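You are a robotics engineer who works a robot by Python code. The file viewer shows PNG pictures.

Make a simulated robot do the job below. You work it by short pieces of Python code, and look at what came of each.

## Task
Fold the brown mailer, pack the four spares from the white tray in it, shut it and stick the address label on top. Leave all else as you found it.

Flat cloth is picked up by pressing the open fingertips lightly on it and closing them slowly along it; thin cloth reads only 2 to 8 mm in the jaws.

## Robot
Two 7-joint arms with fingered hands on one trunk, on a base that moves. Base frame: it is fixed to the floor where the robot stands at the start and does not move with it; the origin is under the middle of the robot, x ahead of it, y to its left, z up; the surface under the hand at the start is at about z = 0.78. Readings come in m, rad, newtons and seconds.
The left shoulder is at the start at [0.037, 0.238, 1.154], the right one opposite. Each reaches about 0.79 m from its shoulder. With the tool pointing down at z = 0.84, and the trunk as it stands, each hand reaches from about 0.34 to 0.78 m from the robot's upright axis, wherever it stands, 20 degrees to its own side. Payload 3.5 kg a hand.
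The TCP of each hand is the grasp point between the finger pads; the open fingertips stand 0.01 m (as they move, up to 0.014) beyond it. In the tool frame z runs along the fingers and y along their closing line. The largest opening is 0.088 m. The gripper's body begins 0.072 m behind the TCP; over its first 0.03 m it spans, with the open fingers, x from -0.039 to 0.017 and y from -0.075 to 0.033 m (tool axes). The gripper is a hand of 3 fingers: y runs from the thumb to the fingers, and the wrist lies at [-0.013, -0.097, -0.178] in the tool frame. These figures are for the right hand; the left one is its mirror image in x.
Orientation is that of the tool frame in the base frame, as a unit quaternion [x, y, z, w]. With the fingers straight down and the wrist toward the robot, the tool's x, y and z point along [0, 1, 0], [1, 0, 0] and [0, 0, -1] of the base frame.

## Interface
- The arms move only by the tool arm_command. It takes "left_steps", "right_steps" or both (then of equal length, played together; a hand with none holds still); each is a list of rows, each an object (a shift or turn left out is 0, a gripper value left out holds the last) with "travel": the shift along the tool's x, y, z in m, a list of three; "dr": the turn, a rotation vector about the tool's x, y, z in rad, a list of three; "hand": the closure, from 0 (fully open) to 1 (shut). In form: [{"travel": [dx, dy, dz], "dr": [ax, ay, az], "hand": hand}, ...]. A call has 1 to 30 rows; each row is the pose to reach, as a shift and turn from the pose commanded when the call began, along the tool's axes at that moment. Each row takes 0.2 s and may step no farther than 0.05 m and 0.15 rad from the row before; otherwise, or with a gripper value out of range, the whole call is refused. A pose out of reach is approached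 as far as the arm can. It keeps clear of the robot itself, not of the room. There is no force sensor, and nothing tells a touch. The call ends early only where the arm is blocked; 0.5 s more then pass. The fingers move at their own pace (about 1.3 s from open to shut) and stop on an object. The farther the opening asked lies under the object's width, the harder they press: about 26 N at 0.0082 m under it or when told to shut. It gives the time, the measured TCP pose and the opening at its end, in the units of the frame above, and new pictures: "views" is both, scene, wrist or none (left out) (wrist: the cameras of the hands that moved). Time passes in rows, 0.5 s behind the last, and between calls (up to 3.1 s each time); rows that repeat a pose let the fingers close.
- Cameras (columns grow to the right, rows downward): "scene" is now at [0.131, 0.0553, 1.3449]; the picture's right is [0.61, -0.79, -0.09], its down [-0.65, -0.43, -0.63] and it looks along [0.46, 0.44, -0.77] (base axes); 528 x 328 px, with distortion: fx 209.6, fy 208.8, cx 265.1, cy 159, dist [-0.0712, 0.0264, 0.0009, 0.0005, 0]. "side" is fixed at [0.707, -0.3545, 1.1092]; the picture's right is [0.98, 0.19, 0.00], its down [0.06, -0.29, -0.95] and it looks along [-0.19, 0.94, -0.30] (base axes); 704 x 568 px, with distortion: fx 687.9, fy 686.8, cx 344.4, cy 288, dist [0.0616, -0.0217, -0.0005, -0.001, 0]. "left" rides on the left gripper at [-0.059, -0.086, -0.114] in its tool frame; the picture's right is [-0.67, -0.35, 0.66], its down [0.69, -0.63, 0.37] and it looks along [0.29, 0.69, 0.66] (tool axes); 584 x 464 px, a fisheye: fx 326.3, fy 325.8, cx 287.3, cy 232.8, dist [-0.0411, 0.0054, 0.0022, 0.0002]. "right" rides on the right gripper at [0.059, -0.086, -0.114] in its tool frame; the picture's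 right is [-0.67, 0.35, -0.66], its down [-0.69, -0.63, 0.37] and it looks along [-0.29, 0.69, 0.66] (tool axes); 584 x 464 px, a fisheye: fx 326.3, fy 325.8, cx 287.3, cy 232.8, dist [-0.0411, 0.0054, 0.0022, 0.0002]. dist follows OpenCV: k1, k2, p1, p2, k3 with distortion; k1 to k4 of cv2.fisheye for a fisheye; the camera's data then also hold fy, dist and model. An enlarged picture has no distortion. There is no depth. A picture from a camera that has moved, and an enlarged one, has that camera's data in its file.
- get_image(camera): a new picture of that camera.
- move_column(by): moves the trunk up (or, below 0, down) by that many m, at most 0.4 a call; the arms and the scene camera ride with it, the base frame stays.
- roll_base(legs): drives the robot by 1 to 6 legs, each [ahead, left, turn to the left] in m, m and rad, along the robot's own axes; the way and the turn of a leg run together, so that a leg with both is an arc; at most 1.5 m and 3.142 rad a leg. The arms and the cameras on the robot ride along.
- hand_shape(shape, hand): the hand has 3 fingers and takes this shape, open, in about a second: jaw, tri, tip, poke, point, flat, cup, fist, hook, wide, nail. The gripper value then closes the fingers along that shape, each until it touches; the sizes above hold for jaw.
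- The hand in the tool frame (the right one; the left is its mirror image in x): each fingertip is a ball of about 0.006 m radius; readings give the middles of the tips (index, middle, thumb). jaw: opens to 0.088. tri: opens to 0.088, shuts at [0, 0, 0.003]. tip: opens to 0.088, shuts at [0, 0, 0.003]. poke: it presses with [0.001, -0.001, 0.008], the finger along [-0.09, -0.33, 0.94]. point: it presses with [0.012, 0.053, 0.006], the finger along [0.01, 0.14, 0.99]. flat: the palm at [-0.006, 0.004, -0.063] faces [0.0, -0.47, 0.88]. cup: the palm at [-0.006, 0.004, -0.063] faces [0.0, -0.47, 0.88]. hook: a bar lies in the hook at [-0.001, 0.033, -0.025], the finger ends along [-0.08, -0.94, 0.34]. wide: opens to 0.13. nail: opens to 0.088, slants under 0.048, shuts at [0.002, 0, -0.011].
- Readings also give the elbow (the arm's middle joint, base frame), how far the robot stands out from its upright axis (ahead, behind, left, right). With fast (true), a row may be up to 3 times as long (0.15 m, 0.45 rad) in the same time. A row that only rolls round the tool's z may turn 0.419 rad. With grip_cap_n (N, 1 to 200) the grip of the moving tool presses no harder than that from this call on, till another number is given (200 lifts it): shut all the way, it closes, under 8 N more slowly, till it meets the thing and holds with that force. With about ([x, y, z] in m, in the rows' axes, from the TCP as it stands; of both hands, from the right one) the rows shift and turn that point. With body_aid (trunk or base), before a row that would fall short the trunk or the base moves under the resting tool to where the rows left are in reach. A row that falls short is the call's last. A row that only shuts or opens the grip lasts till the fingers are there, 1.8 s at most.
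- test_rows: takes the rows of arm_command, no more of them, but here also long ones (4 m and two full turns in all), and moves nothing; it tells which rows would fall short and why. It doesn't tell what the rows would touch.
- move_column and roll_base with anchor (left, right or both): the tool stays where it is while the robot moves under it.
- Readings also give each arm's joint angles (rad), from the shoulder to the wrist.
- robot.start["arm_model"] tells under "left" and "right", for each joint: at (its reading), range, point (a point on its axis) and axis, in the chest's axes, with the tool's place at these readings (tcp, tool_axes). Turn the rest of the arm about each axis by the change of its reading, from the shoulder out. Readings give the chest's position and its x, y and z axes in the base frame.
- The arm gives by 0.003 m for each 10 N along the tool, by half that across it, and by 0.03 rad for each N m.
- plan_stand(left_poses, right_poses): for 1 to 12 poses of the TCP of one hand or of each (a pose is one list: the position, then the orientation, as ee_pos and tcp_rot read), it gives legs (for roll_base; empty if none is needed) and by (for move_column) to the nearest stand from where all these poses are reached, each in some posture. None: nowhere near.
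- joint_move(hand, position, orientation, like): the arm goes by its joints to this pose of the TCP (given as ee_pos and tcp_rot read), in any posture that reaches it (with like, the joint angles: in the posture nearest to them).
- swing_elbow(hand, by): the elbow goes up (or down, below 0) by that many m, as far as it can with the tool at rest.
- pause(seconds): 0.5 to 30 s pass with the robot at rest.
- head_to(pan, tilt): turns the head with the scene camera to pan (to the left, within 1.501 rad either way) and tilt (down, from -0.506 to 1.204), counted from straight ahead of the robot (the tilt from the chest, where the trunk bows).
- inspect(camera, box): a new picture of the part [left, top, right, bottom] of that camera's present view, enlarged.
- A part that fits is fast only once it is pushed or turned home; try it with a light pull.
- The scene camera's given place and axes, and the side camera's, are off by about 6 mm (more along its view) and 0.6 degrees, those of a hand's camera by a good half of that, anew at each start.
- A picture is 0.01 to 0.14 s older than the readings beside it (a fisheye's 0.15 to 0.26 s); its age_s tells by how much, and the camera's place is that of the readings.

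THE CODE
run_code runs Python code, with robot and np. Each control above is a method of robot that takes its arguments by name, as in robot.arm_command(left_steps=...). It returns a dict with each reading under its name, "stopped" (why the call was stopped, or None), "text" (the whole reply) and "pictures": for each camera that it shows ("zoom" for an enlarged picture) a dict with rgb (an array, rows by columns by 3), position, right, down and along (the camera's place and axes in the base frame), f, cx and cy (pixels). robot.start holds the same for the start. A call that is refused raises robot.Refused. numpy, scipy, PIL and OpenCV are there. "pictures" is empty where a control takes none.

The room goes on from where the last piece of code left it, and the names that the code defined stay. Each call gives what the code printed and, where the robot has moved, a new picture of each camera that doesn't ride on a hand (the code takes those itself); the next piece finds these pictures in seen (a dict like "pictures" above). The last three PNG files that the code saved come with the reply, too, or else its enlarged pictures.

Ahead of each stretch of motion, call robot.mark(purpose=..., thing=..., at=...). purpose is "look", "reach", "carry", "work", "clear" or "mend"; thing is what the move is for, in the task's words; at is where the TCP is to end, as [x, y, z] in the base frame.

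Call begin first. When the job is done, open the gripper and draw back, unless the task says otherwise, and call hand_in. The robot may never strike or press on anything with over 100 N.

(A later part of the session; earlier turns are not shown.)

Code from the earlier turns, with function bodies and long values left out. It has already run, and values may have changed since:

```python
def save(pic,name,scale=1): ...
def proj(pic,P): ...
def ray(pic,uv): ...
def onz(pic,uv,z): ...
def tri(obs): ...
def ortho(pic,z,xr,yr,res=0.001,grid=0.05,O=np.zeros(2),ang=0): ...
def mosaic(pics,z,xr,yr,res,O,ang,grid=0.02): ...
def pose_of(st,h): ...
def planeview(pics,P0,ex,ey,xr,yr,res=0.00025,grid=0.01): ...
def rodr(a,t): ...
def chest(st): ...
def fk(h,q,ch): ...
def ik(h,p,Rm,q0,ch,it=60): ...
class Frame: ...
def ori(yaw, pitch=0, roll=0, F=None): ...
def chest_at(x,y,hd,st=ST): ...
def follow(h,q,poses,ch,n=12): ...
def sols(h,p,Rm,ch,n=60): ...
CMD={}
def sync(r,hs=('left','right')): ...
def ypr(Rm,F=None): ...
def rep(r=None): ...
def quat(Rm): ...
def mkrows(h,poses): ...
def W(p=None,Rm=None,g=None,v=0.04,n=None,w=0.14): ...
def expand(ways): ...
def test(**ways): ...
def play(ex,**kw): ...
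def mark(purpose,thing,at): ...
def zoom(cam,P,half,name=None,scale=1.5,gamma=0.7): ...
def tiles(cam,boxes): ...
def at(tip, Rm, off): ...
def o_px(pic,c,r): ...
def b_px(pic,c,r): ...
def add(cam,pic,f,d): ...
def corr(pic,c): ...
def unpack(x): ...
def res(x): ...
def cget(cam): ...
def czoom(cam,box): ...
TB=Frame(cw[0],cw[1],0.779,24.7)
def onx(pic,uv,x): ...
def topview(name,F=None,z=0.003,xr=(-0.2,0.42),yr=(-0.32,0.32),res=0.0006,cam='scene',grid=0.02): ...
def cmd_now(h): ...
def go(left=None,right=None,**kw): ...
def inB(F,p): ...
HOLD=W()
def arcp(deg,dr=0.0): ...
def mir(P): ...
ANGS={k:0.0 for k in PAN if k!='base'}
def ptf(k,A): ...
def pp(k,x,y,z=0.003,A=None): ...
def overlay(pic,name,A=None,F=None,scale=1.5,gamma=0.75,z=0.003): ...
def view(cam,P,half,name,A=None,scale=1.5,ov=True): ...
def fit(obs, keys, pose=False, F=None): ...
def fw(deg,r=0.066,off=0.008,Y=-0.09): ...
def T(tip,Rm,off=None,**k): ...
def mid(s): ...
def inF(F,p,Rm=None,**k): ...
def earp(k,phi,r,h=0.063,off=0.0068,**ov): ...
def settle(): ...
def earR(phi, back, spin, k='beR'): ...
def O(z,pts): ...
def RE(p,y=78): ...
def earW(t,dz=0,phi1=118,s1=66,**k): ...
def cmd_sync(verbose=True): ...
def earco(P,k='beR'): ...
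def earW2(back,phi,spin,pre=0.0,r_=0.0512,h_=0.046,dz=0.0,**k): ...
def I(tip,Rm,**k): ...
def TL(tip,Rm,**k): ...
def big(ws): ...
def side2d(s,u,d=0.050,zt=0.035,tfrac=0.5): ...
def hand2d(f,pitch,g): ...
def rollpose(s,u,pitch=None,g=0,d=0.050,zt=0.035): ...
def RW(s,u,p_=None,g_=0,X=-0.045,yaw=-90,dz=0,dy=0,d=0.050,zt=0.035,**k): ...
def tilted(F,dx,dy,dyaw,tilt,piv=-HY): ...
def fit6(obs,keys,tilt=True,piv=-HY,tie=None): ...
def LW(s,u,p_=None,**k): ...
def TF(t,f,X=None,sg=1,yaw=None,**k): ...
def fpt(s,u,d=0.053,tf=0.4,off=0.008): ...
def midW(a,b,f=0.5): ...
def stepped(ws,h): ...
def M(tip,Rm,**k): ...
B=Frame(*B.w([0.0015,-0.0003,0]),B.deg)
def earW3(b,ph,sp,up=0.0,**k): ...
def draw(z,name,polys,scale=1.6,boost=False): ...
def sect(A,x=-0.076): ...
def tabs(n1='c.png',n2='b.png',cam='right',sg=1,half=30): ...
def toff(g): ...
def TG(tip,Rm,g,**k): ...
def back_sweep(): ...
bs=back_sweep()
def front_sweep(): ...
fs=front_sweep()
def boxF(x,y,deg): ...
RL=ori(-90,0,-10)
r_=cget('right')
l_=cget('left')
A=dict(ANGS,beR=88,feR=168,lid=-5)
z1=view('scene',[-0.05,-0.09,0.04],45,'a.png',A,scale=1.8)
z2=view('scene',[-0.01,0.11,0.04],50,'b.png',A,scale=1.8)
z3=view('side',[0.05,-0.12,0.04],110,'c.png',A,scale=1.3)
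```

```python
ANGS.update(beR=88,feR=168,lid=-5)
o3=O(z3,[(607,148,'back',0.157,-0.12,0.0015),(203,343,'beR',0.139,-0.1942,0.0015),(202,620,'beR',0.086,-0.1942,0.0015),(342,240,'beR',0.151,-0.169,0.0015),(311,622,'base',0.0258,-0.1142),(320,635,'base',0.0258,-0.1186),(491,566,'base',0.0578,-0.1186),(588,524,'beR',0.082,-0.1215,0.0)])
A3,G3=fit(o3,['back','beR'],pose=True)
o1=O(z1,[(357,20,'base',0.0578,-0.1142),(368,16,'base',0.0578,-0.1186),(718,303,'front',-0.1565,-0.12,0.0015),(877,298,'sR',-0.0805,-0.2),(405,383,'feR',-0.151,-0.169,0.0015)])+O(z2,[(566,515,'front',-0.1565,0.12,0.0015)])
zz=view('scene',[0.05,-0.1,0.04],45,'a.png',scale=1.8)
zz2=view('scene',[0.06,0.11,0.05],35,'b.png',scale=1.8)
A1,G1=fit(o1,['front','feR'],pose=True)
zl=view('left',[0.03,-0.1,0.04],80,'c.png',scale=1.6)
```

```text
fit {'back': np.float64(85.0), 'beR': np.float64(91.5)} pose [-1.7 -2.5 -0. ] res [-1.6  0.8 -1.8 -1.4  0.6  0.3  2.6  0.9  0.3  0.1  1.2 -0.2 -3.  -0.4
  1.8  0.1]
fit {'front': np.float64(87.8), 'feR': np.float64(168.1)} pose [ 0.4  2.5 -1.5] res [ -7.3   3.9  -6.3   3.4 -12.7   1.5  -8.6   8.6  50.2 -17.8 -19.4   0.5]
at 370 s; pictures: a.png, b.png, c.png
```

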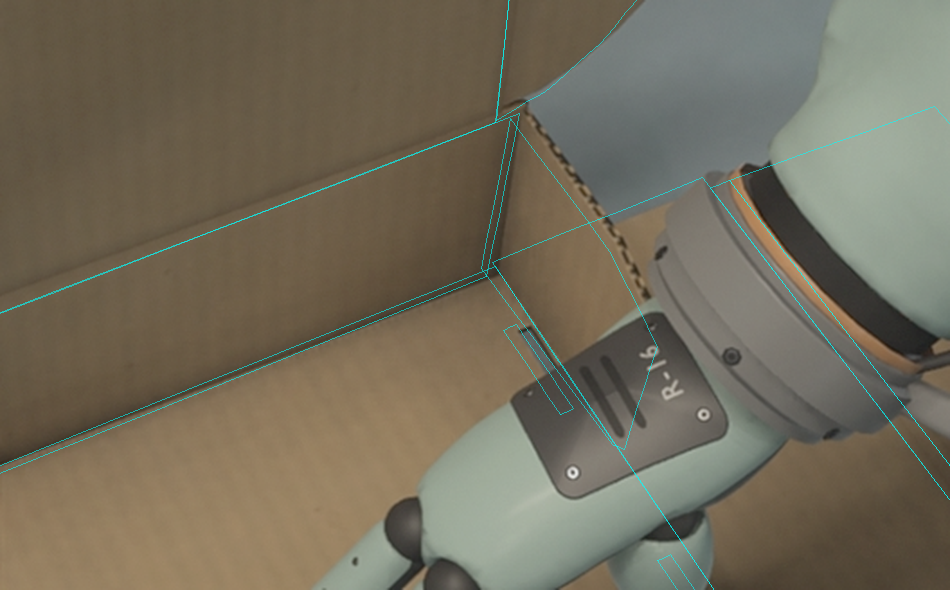

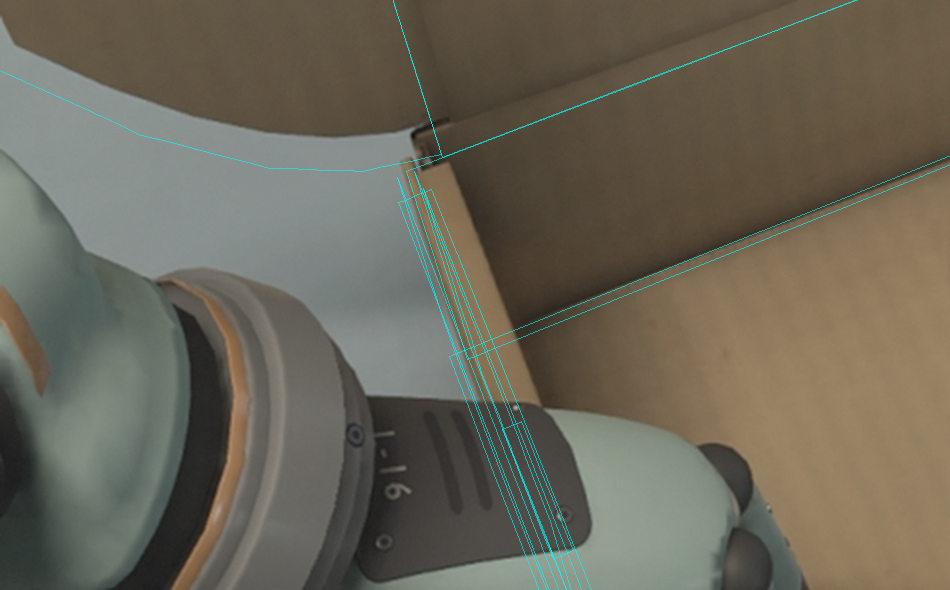

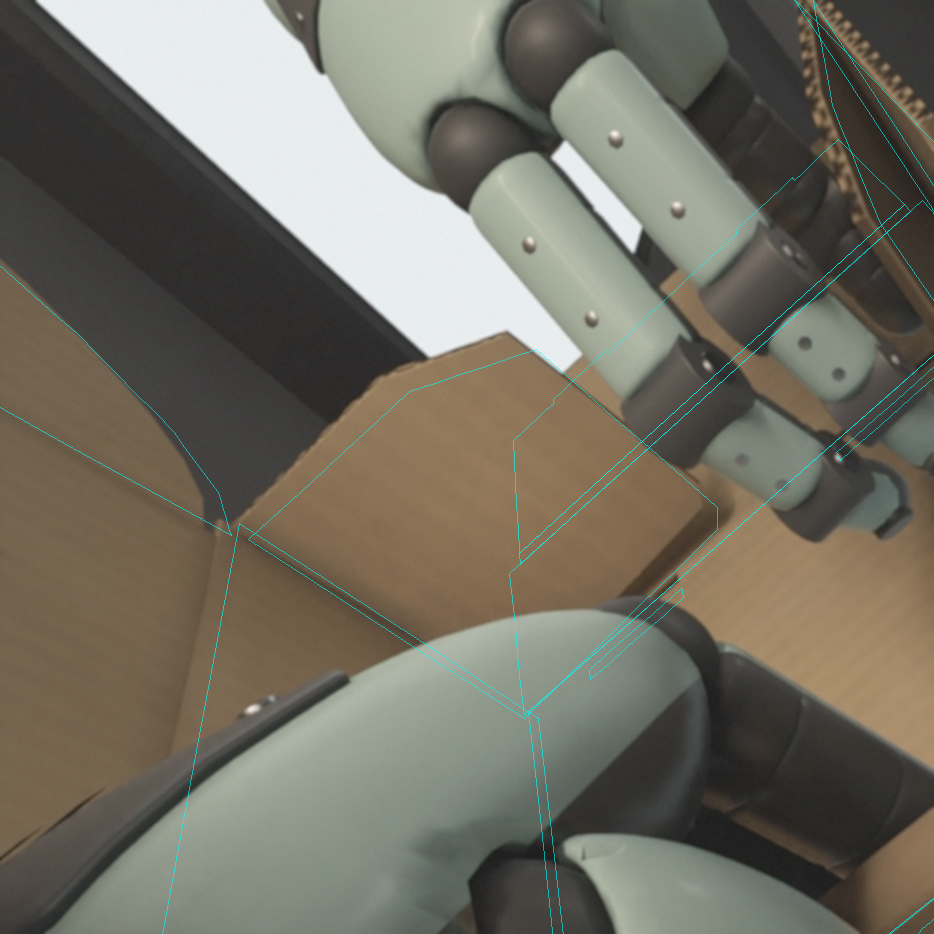

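```python
ANGS.update(back=85,beR=91,lid=-3)
o1=O(z1,[(357,20,'base',0.0578,-0.1142),(368,16,'base',0.0578,-0.1186),(718,303,'front',-0.1565,-0.12,0.0015),(877,298,'sR',-0.0805,-0.2)])+O(z2,[(566,515,'front',-0.1565,0.12,0.0015)])+O(zz,[(522,102,'back',0.157,-0.12,0.0015),(519,331,'base',0.0578,-0.1142)])+O(zz2,[(414,133,'back',0.157,0.12,0.0015)])
A1,G1=fit(o1,['front','back'],pose=True)
tabs('a.png','b.png',cam='right',half=40)
z4=view('side',[0.03,0.115,0.04],70,'c.png',scale=1.3,ov=False); draw(z4,'c.png',[],scale=1.3,boost=True)
```

```text
fit {'front': np.float64(86.6), 'back': np.float64(84.4)} pose [-0.3 -2.9 -0.9] res [-0.2 -0.1  0.7 -0.7  0.8 -2.2 -0.3  1.  -2.5  2.4  1.3 -1.8 -0.4 -0.1
  0.6  0.2]
at 370 s; pictures: a.png, b.png, c.png
```

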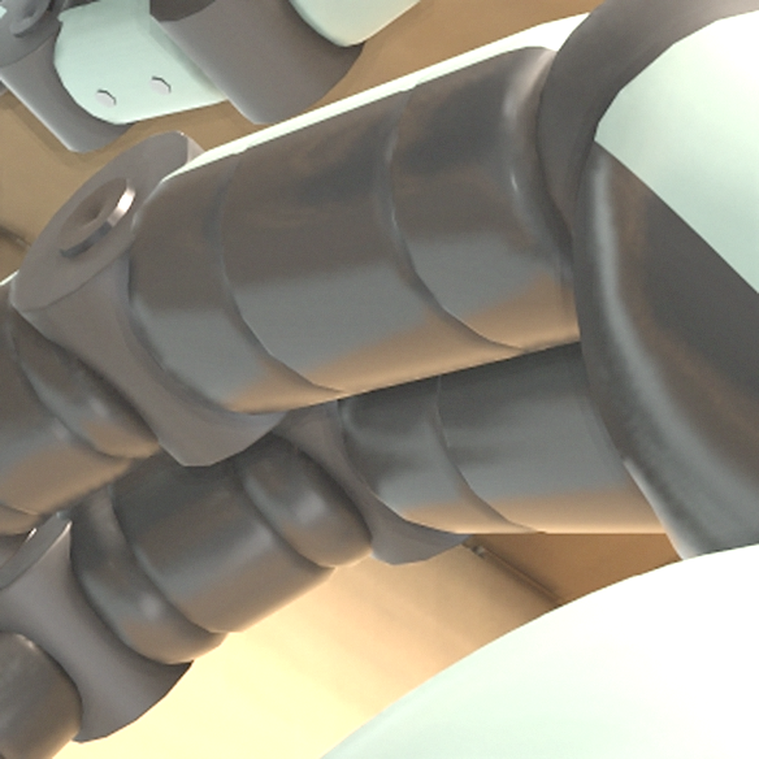

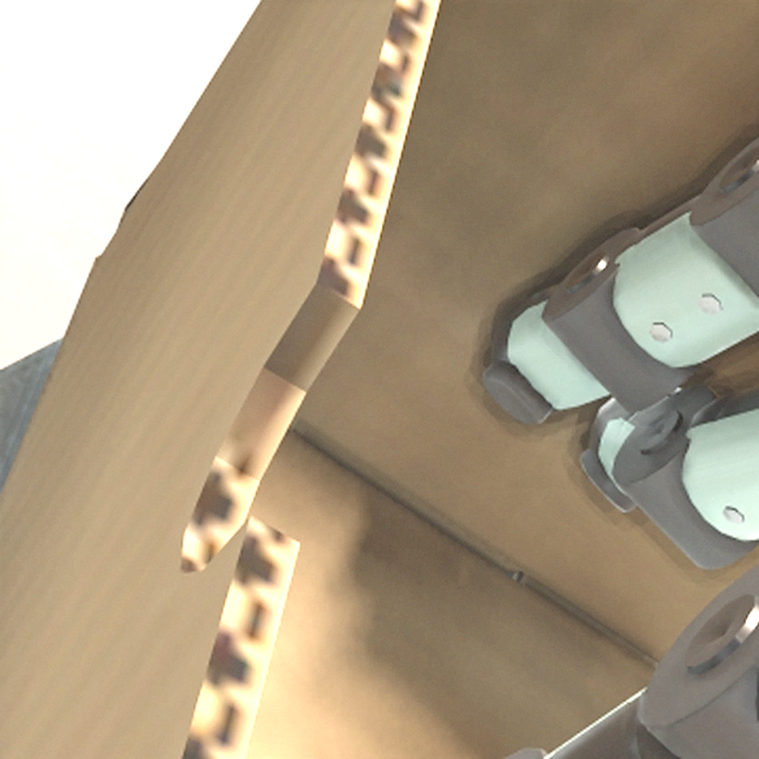

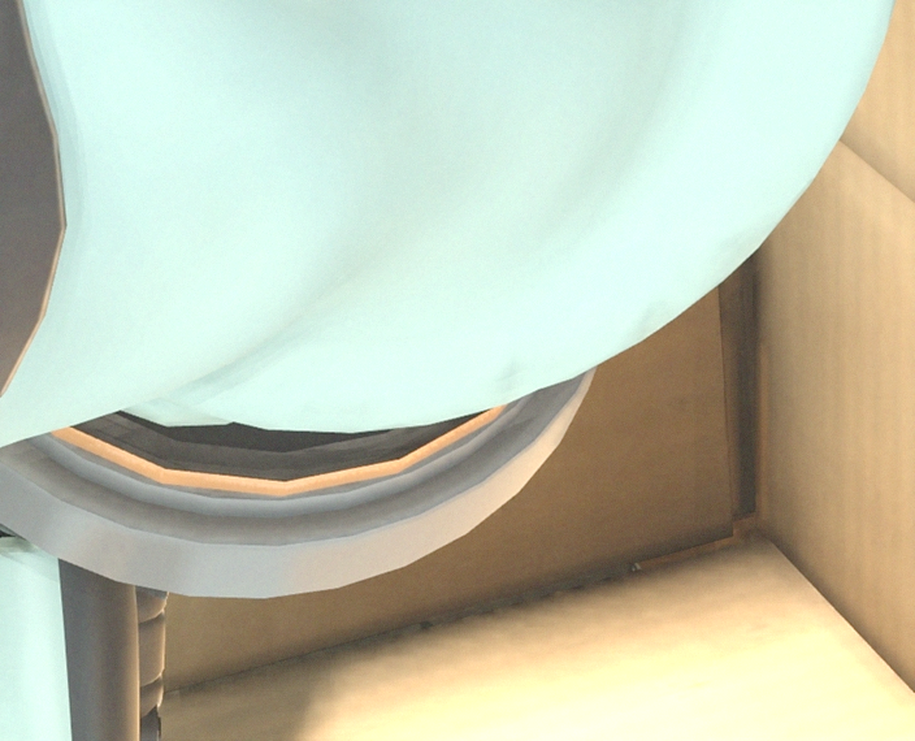

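```python
B=Frame(*B.w([-0.0005,-0.0025,0]),B.deg-0.5)
ANGS.update(back=84.6,beR=90,lid=0,front=86.6)
z=view('scene',[0.05,0,0.15],110,'a.png',scale=1.8)
sd=cget('side'); overlay(sd,'b.png',scale=1.3)
ws=[]
for ph,yaw,pit,rol in [(150,80,6,8),(125,80,6,4),(100,82,5,-2)]:
    ws.append(TG(earp('feR',ph,0.056,0.04,0.007),ori(yaw,pit,rol),0.4,v=0.015))
ws.append(TG([-0.018,-0.146,0.046],ori(86,2,-12),0.4,v=0.02))
ws.append(earW3(84.6,90,70,g=0.45,v=0.02))
for w in ws: print(np.round(B.b(w['p'])*1000,1),ypr(w['R']))
w2=earW3(90,90,70); print(np.round(B.b(w2['p'])*1000,1),ypr(w2['R']))
test(right=ws+[w2])
```

```text
[-39.5 -43.8  48.9] [80.  6.  8.]
[-24.5 -62.9  49.9] [80.  6.  4.]
[-20.3 -86.3  49.6] [82.  5. -2.]
[ -16.4 -113.2   49.1] [ 86.   2. -12.]
[  32.8 -117.    53.9] [ 90.    0.  -14.6]
[  28.1 -117.    49.4] [ 90.   0. -20.]
TEST rows 12 every row is in reach
right fingertips at the last pose, as now bent (base frame): [[0.467, 0.063, 0.823], [0.476, 0.074, 0.829], [0.518, 0.023, 0.825]]
at 370 s; pictures: scene, side, a.png, b.png
```

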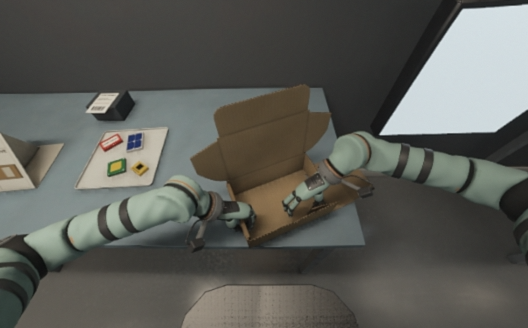

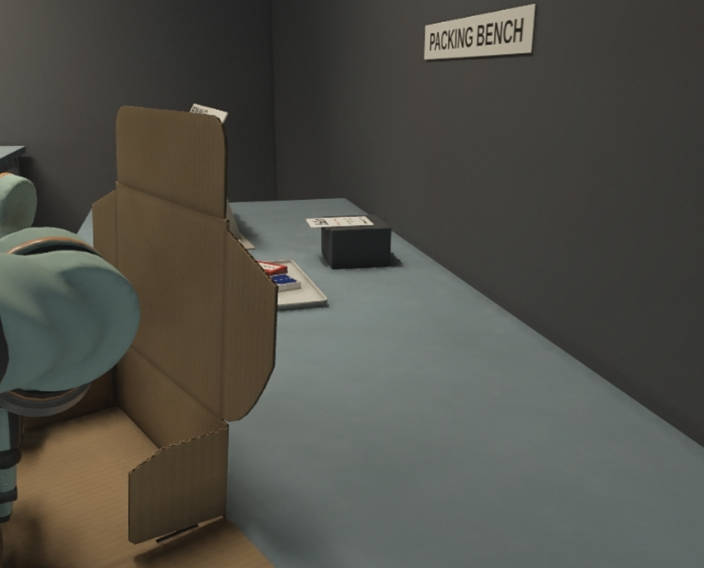

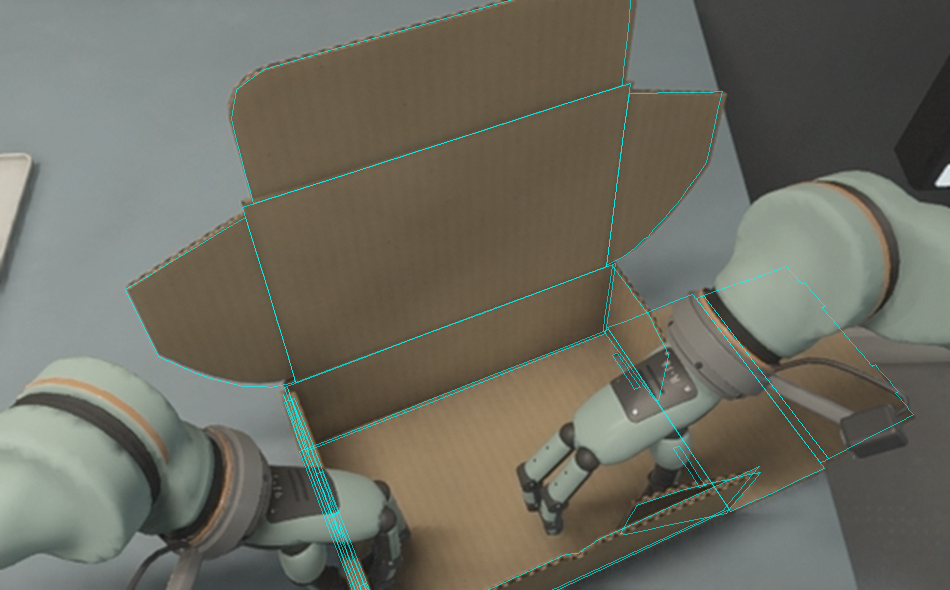

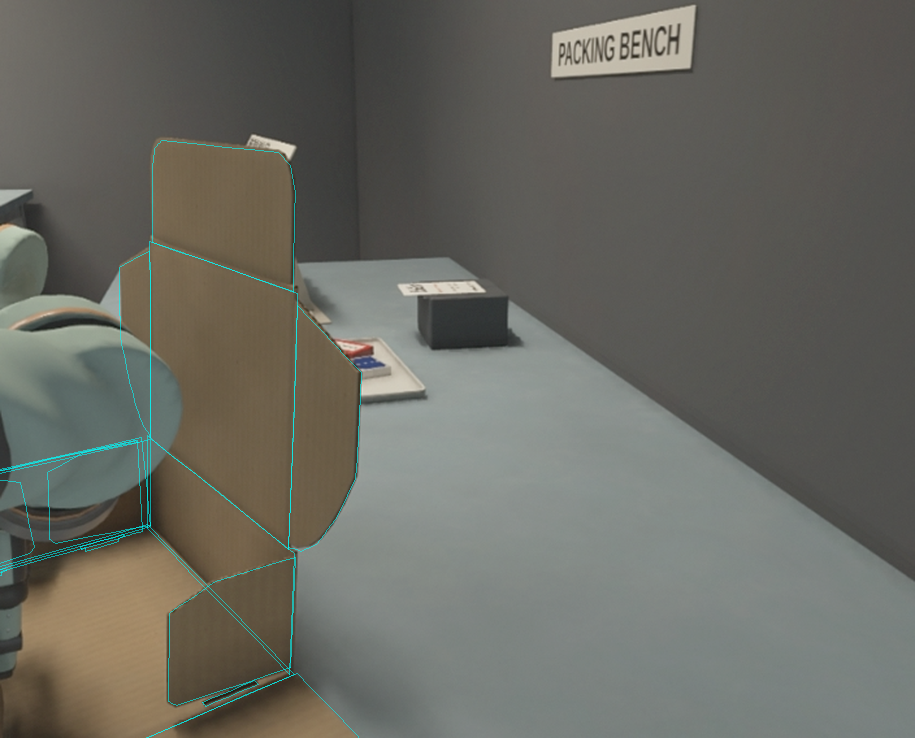

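```python
def eW(b,**k):
    w=earW3(b,90,70,**k); w['p']=w['p']+B.R@np.array([0,-0.002,0]); return w
ws[-1]=eW(84.6,g=0.55,v=0.02)
mark('reach','right back ear of the mailer',B.b(ws[-1]['p']))
go(left=[HOLD],right=ws+[W(g=1.0,n=1),W(n=1)])
w2=eW(90,n=3)
mark('work','back wall of the mailer',B.b(w2['p']))
go(left=[HOLD],right=[w2])
ANGS.update(back=89,feR=90)
sd=cget('side'); overlay(sd,'b.png',scale=1.3)
z=view('scene',[0.0,0,0.1],120,'a.png',scale=1.8)
r_=cget('right'); overlay(r_,'c.png',scale=1.6)
```

```text
left B [-30.3 119.3  30.6] ypr [-89.2   0.2 -10.2] err [ 1.2 -0.9  5.6] [-0.2  0.2  0.3] gap 0.0036 q [ 0.61  0.85 -0.9   2.23  1.31 -1.22  0.49]
    tipsB [[-36.2, 112.1, 28.4], [-22.7, 111.4, 26.4], [-30.6, 127.3, 28.5]] tool [[-5.5, 7.1, 3.2], [8.1, 8.0, 2.8], [0.2, -8.0, 2.1]]
right B [  31.8 -118.6   53.8] ypr [ 90.    0.3 -14.6] err [-1.   0.4 -0.1] [0.2 0.  0.1] gap 0.0 q [ 1.05  0.98 -1.09  1.67 -1.6   1.13  1.42]
    tipsB [[27.3, -117.6, 49.7], [43.3, -116.2, 54.7], [31.9, -125.2, 52.3]] tool [[5.4, 1.0, 2.8], [-11.3, 2.4, 2.0], [0.3, -6.6, 1.4]]
rebased right [ 0.1 -0.8 -0.6] 0.1 resid 1.1
left B [-30.4 119.1  30.5] ypr [-89.2   0.2 -10.2] err [ 1.1 -1.1  5.5] [-0.2  0.2  0.3] gap 0.0036 q [ 0.61  0.85 -0.9   2.23  1.31 -1.22  0.49]
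    tipsB [[-36.3, 111.9, 28.3], [-22.8, 111.2, 26.3], [-30.7, 127.1, 28.4]] tool [[-5.5, 7.1, 3.2], [8.1, 8.0, 2.8], [0.2, -8.0, 2.1]]
right B [  28.6 -117.9   49.7] ypr [ 89.9  -0.  -20.1] err [0.5 1.1 0.3] [-0.  -0.1 -0.1] gap 0.0 q [ 0.99  1.02 -1.07  1.75 -1.63  1.02  1.43]
    tipsB [[24.5, -116.9, 45.2], [38.1, -114.5, 51.4], [30.6, -126.3, 48.1]] tool [[5.4, 1.0, 2.8], [-9.5, 3.4, 1.7], [-1.3, -8.4, 2.2]]
at 376 s; pictures: scene, side, b.png, a.png, c.png
```

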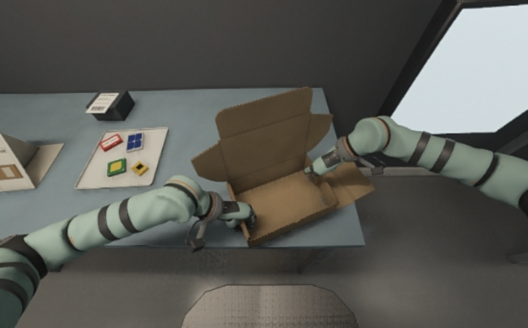

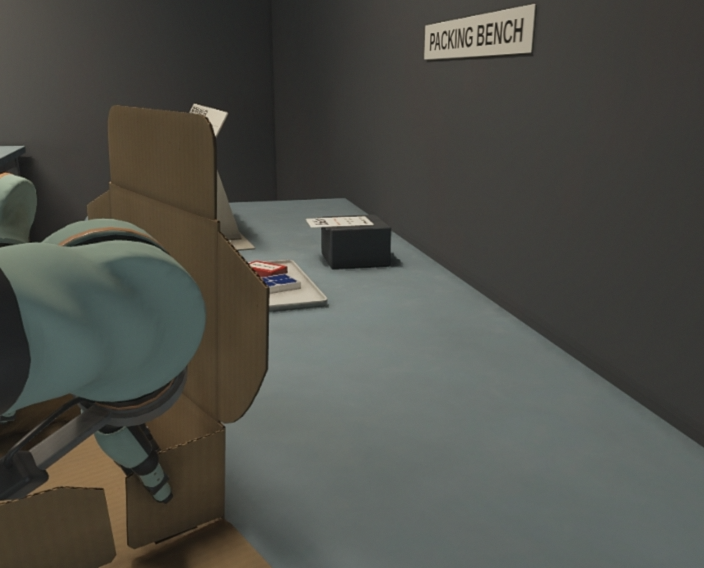

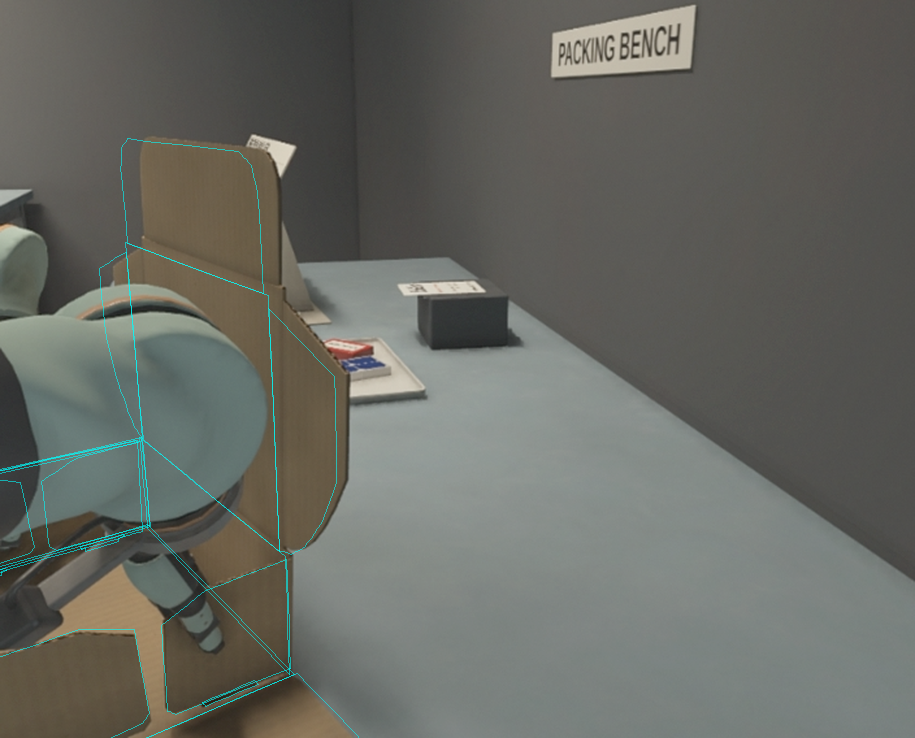

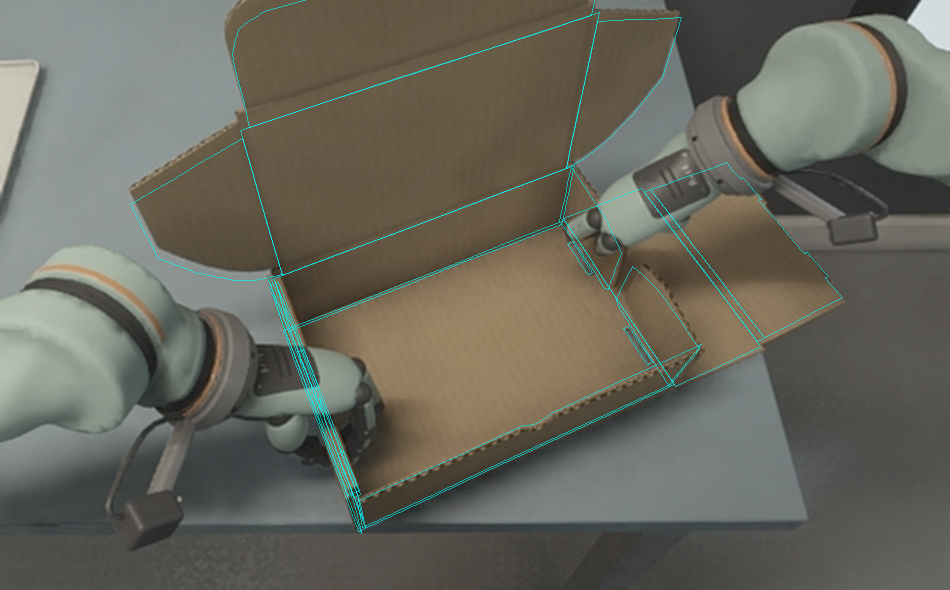

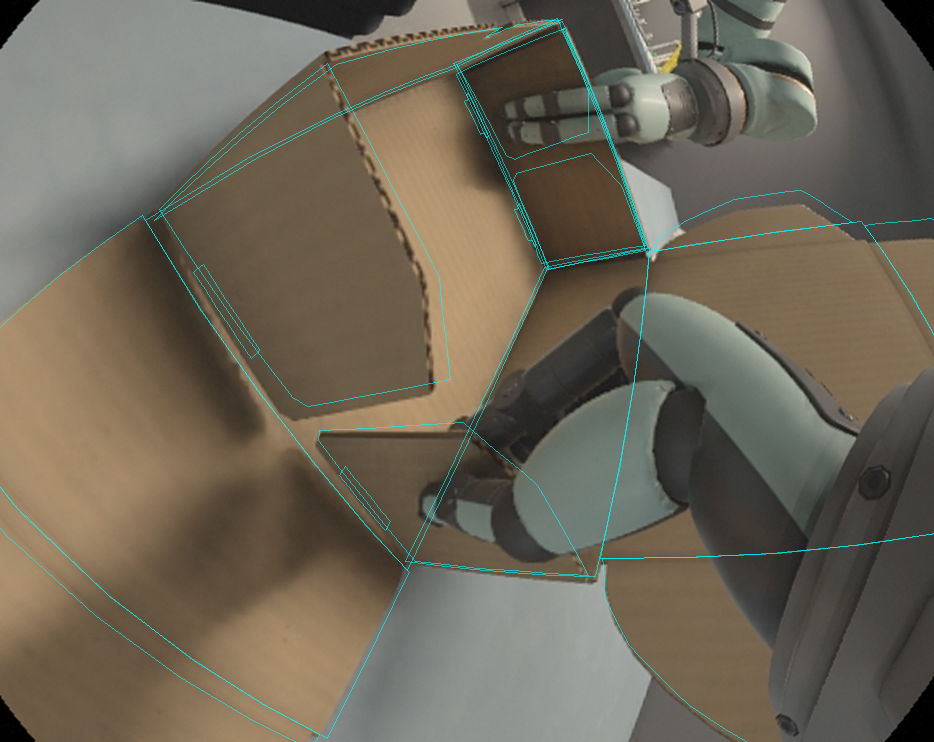

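```python
w3=W(B.b(w2['p'])+[-0.003,0,-0.004],w2['R'],n=2)
mark('work','back wall of the mailer',B.b(w3['p']))
go(left=[HOLD],right=[w3])
sd=cget('side'); overlay(sd,'b.png',scale=1.3)
```

```text
left B [-30.5 119.2  30.5] ypr [-89.2   0.2 -10.2] err [ 1.1 -1.1  5.5] [-0.2  0.2  0.3] gap 0.0036 q [ 0.61  0.85 -0.9   2.23  1.31 -1.22  0.49]
    tipsB [[-36.4, 112.0, 28.3], [-22.9, 111.3, 26.3], [-30.8, 127.2, 28.4]] tool [[-5.5, 7.1, 3.2], [8.1, 8.0, 2.8], [0.2, -8.0, 2.1]]
right B [  25.4 -119.    46.2] ypr [ 89.9  -0.1 -20.2] err [0.3 0.  0.8] [-0.1 -0.2 -0.1] gap 0.0 q [ 0.98  1.02 -1.07  1.75 -1.63  1.01  1.43]
    tipsB [[21.3, -118.0, 41.7], [35.5, -116.9, 48.0], [27.4, -127.4, 44.6]] tool [[5.4, 1.0, 2.8], [-10.0, 2.1, 1.8], [-1.3, -8.4, 2.2]]
at 376 s; pictures: scene, side, b.png
```

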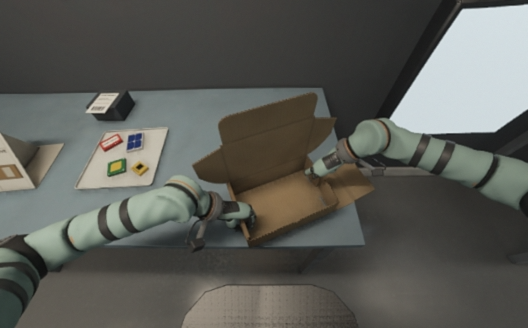

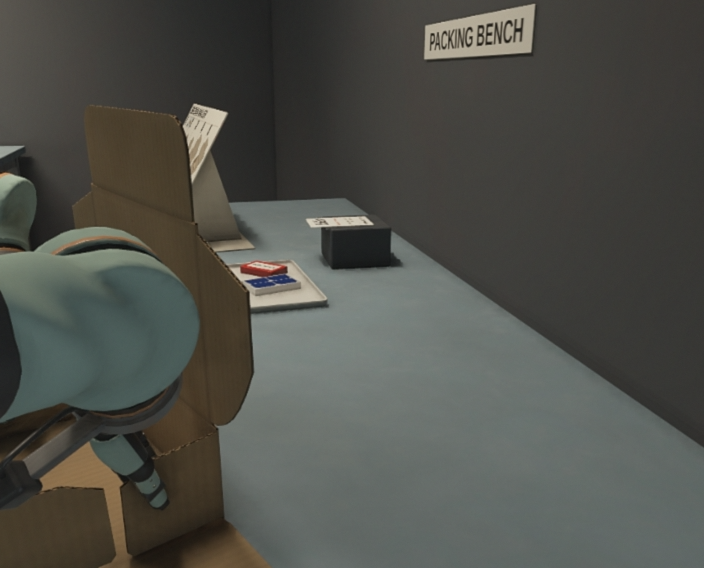

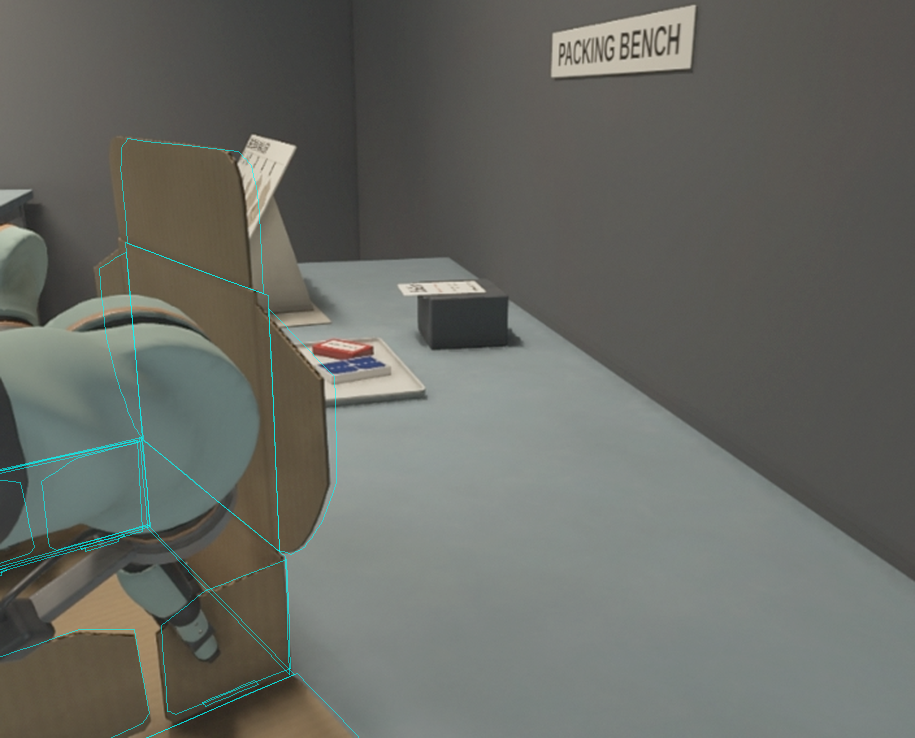

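```python
BT=boxF(0.112,0.28,-23)
def RWm(s,u,p_=None,g_=0,X=-0.047,dz=0,dy=0,d=0.050,zt=0.035,F=None,roll=0,**k):
    F=F or B
    tcp,p_,g_=rollpose(s,u,p_,g_,d,zt)
    w=W([0,0,0],ori(90,p_,roll,F=F),g=float(np.clip(g_,0,1)),**k); w['p']=F.w([X,-(tcp[0]+dy),tcp[1]+dz]); return w
def WT(p,Rm=None,**k):
    w=W([0,0,0],Rm,**k); w['p']=TB.w(p); return w
p0=TB.b(B.o); d0=B.deg-TB.deg; print(p0,d0)
pl=B.b(CMD['left'][0]); Rl=B.R.T@CMD['left'][1]; print(pl)
def Lslide(f,z=0.031,**k):
    F=boxF(p0[0]+(0.112-p0[0])*f+0.015*np.sin(np.pi*f),p0[1]+(0.28-p0[1])*f,d0+(-23-d0)*f)
    w=W([0,0,0],F.R@Rl,**k); w['p']=F.w([pl[0]+0.001,pl[1]-0.001,z]); return w
pr=B.b(CMD['right'][0]); zr=B.R.T@CMD['right'][1][:,2]
Rr=[W(pr+[0.001,0,0.0015],n=1),W(g=0.5,n=1),W(pr-0.06*zr,g=0.45,v=0.03),
    WT([0.10,0.06,0.125],ori(103,18,-10,F=TB),g=0.3),
    WT([0.04,0.02,0.115],ori(90,35,-5,F=TB),g=0.2),
    WT([-0.01,-0.015,0.085],ori(80,48,0,F=TB),g=0.1),
    WT([-0.05,-0.035,0.04],ori(72,60,0,F=TB),g=0),
    WT([-0.068,-0.035,-0.02],ori(67,68,0,F=TB),g=0),
    RWm(0,0,72,dy=0.07,dz=-0.02,F=BT)]
Ll=[HOLD,HOLD,HOLD,Lslide(0),Lslide(0.12),Lslide(0.33),Lslide(0.58),Lslide(0.83),Lslide(1.0)]
print(TB.b(Rr[-1]['p']))
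test(left=Ll,right=Rr)
ST=[(0,0,72),(12,5,70),(25,11,68),(40,19,66),(59,14,63),(72,23,60),(82,32,58),(87,45,55),(88,66,49)]
test(right=big(Rr[2:]+[RWm(*s,F=BT) for s in ST]))
```

```text
[0.11830651 0.21506486 0.        ] 23.589471897235807
[-0.03155039  0.12022925  0.025     ]
[-0.06590873 -0.01883939 -0.07238518]
TEST rows 19 every row is in reach
left fingertips at the last pose, as now bent (base frame): [[0.313, 0.269, 0.808], [0.327, 0.269, 0.807], [0.319, 0.284, 0.808]]
right fingertips at the last pose, as now bent (base frame): [[0.311, -0.185, 0.707], [0.326, -0.185, 0.708], [0.317, -0.188, 0.699]]
TEST rows 16 every row is in reach
right fingertips at the last pose, as now bent (base frame): [[0.305, 0.044, 0.854], [0.32, 0.044, 0.856], [0.311, 0.038, 0.848]]
at 376 s; pictures: scene, side
```

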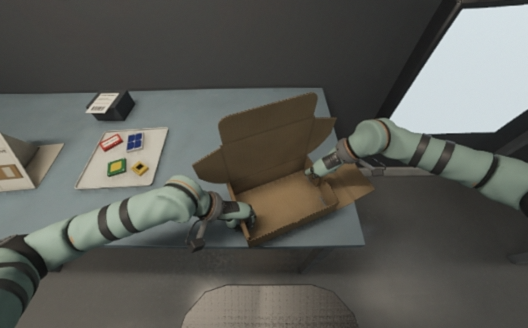

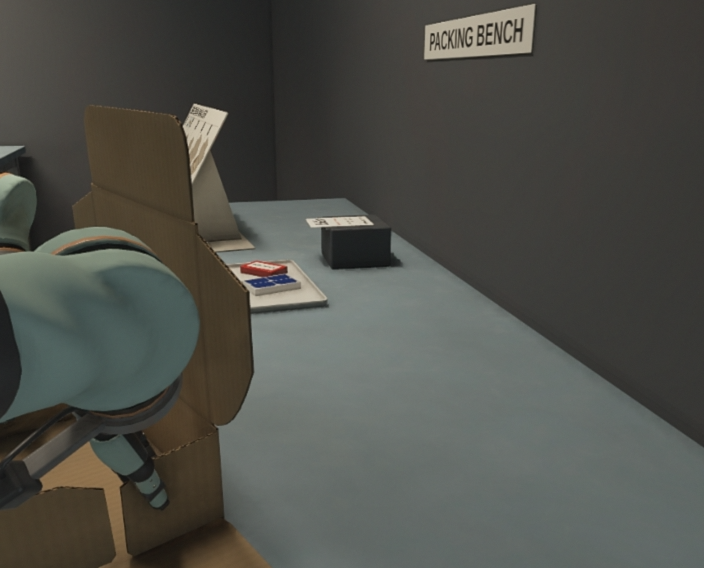

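```python
mark('clear','right back ear of the mailer',B.b(Rr[2]['p']))
go(left=[HOLD],right=Rr[:2])
mark('carry','mailer',B.b(Ll[-1]['p']))
go(left=[dict(w,w=0.075) for w in Ll[2:]],right=Rr[2:])
B=BT
z=view('scene',[0.0,-0.05,0.1],130,'a.png',scale=1.8)
sd=cget('side'); overlay(sd,'b.png',scale=1.3)
r_=cget('right'); overlay(r_,'c.png',scale=1.6)
```

```text
left B [-30.5 119.2  30.5] ypr [-89.2   0.2 -10.2] err [ 1.1 -1.1  5.5] [-0.2  0.2  0.3] gap 0.0036 q [ 0.61  0.85 -0.9   2.23  1.31 -1.22  0.49]
    tipsB [[-36.4, 112.0, 28.3], [-22.9, 111.3, 26.3], [-30.8, 127.2, 28.4]] tool [[-5.5, 7.1, 3.2], [8.1, 8.0, 2.8], [0.2, -8.0, 2.1]]
right B [  27.1 -118.1   47.6] ypr [ 90.   -0.1 -19.9] err [0.9 0.9 0.7] [-0.1  0.1 -0. ] gap 0.0434 q [ 0.98  1.02 -1.07  1.75 -1.63  1.02  1.43]
    tipsB [[23.4, -90.3, 41.5], [36.6, -90.2, 48.5], [27.1, -146.8, 46.4]] tool [[5.5, 27.8, 4.4], [-9.3, 27.9, 2.4], [0.4, -28.7, 1.2]]
left B [ 85.4 165.6  32.5] ypr [-135.9    0.3  -10. ] err [-0.5 -0.5  1.5] [-0.2  0.2  0.2] gap 0.003 q [ 0.92  0.86 -0.92  1.62  2.28 -1.64 -0.66]
    tipsB [[76.1, 165.0, 30.3], [85.3, 155.1, 28.6], [91.2, 172.2, 29.8]] tool [[-5.5, 7.1, 3.2], [8.1, 7.4, 2.6], [-0.2, -8.8, 2.7]]
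right B [-262.5 -141.   -73.6] ypr [43.5 71.9  0.1] err [-0.1 -0.3 -1.2] [0.  0.1 0.1] gap 0.0868 q [-0.11  0.79 -0.63  1.09 -0.79  2.   -0.17]
    tipsB [[-253.0, -124.9, -32.4], [-243.2, -134.4, -26.9], [-272.4, -150.5, -120.9]] tool [[5.2, 44.7, 4.3], [-8.4, 50.2, 3.1], [-0.2, -49.2, 1.6]]
rebased left [-0.5  0.4  1.1] 0.08 resid 0.6
at 382 s; pictures: scene, side, a.png, b.png, c.png
```

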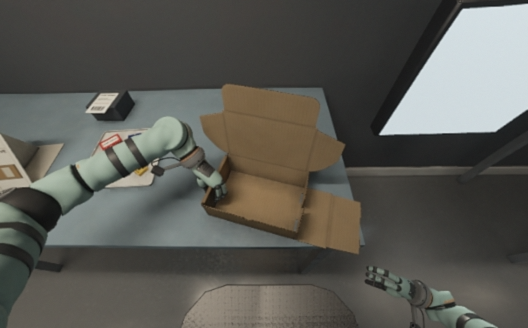

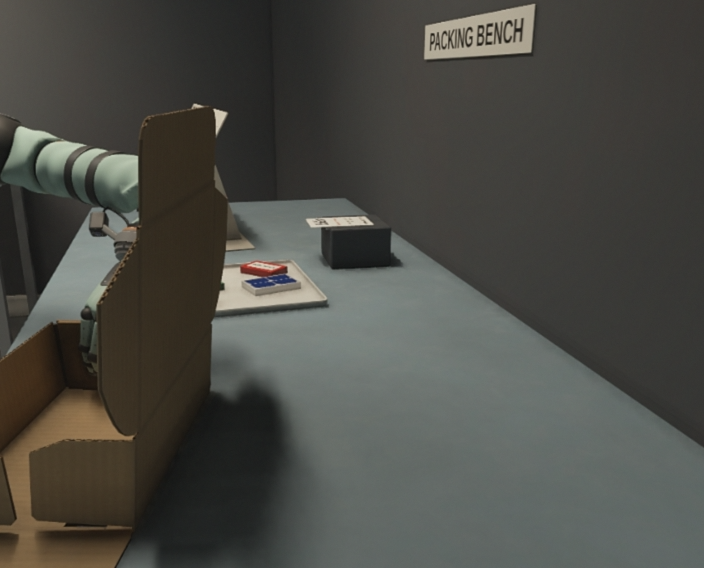

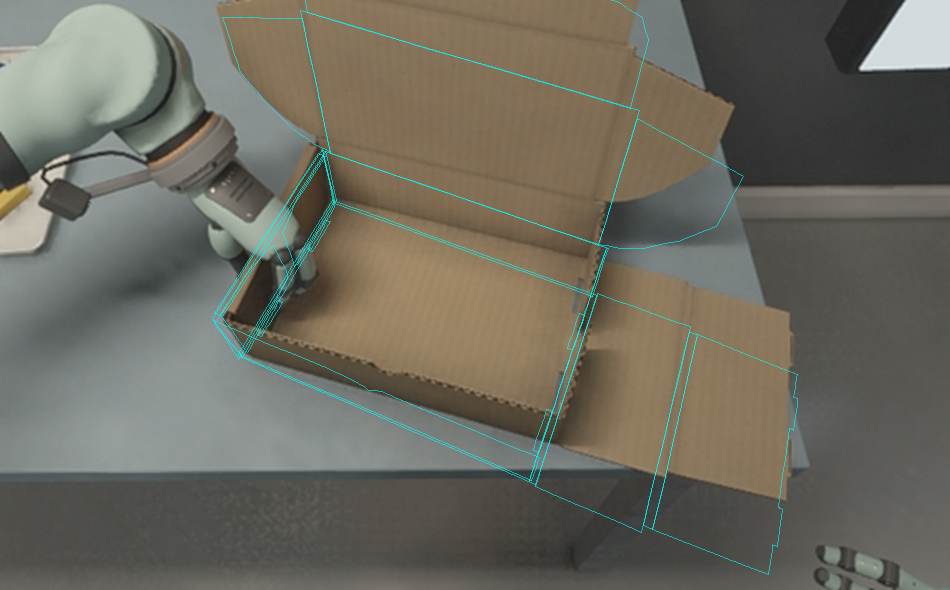

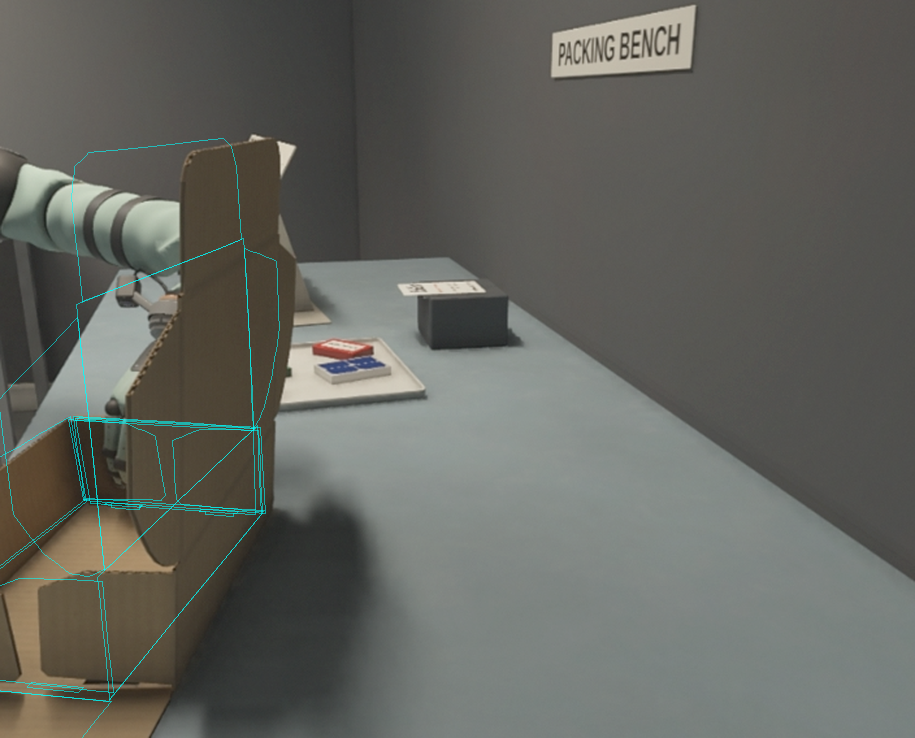

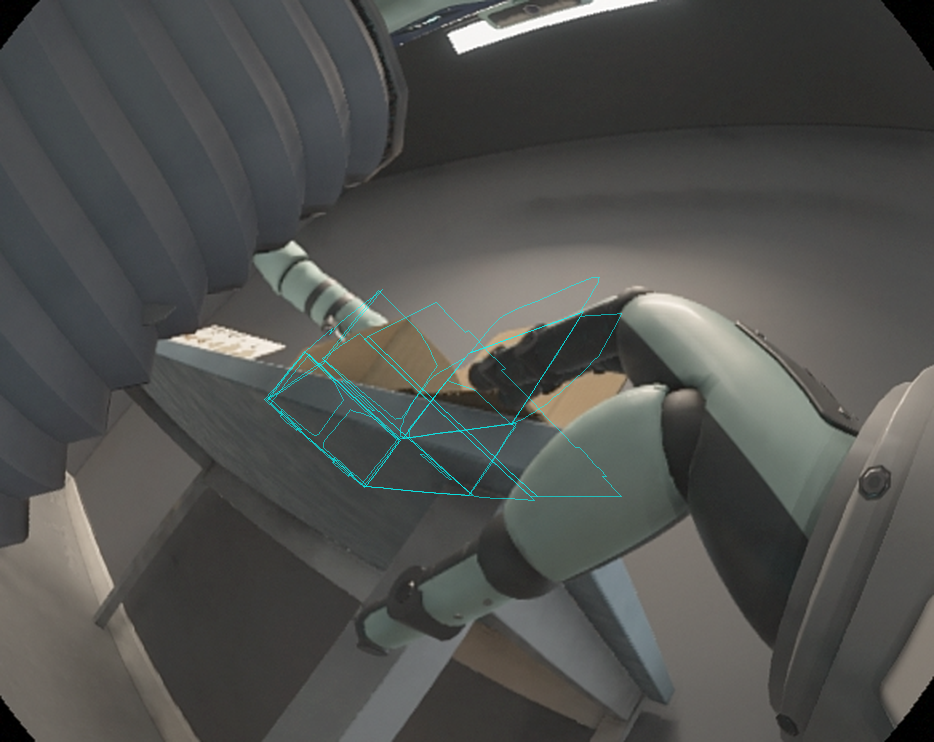

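```python
ob=O(z,[(563,413,'front',-0.1565,-0.12,0.0015),(228,316,'front',-0.1565,0.12,0.0015),(785,498,'iR',-0.073,-0.2836),(789,313,'iR',0.073,-0.2836),(735,104,'dR',0.2803,-0.1804,0.0015),(219,3,'dL',0.2803,0.1804,0.0015),(665,476,'sR',-0.0805,-0.2),(690,284,'sR',0.0805,-0.2)])
sd['scale']=1.3
A,G=fit(ob,['front','back'],pose=True)
print(TB.b(G.o),G.deg-TB.deg)
B=G; ANGS.update(back=A['back'])
z=view('scene',[0.0,-0.05,0.1],130,'a.png',scale=1.8)
overlay(sd,'b.png',scale=1.3)
rep()
```

```text
fit {'front': np.float64(88.0), 'back': np.float64(84.9)} pose [18.7  1.9  6.4] res [ 1.1 -0.3 -0.2  0.5  0.6  1.3  0.5  0.1  0.1  0.9  0.3 -0.9 -0.6  0.1
 -2.2 -2.5]
[0.12994316 0.27449848 0.        ] -16.583637845411616
left B [-35.8 121.3  32.5] ypr [-95.7   0.3 -10. ] err [ 0.6 -0.7  0.4] [-0.3 -0.   0.2] gap 0.003 q [ 0.92  0.86 -0.92  1.62  2.28 -1.64 -0.66]
    tipsB [[-42.5, 114.9, 30.3], [-29.1, 113.2, 28.6], [-35.6, 130.1, 29.8]] tool [[-5.5, 7.1, 3.2], [8.1, 7.4, 2.6], [-0.2, -8.8, 2.7]]
right B [-103.9 -337.4  -73.6] ypr [83.7 71.9  0.1] err [ 0.1 -0.3 -1.2] [-0.1  0.1  0.1] gap 0.0868 q [-0.11  0.79 -0.63  1.09 -0.79  2.   -0.17]
    tipsB [[-107.0, -318.9, -32.4], [-93.4, -319.9, -26.9], [-105.3, -351.0, -120.9]] tool [[5.2, 44.7, 4.3], [-8.4, 50.2, 3.1], [-0.2, -49.2, 1.6]]
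at 382 s; pictures: a.png, b.png
```

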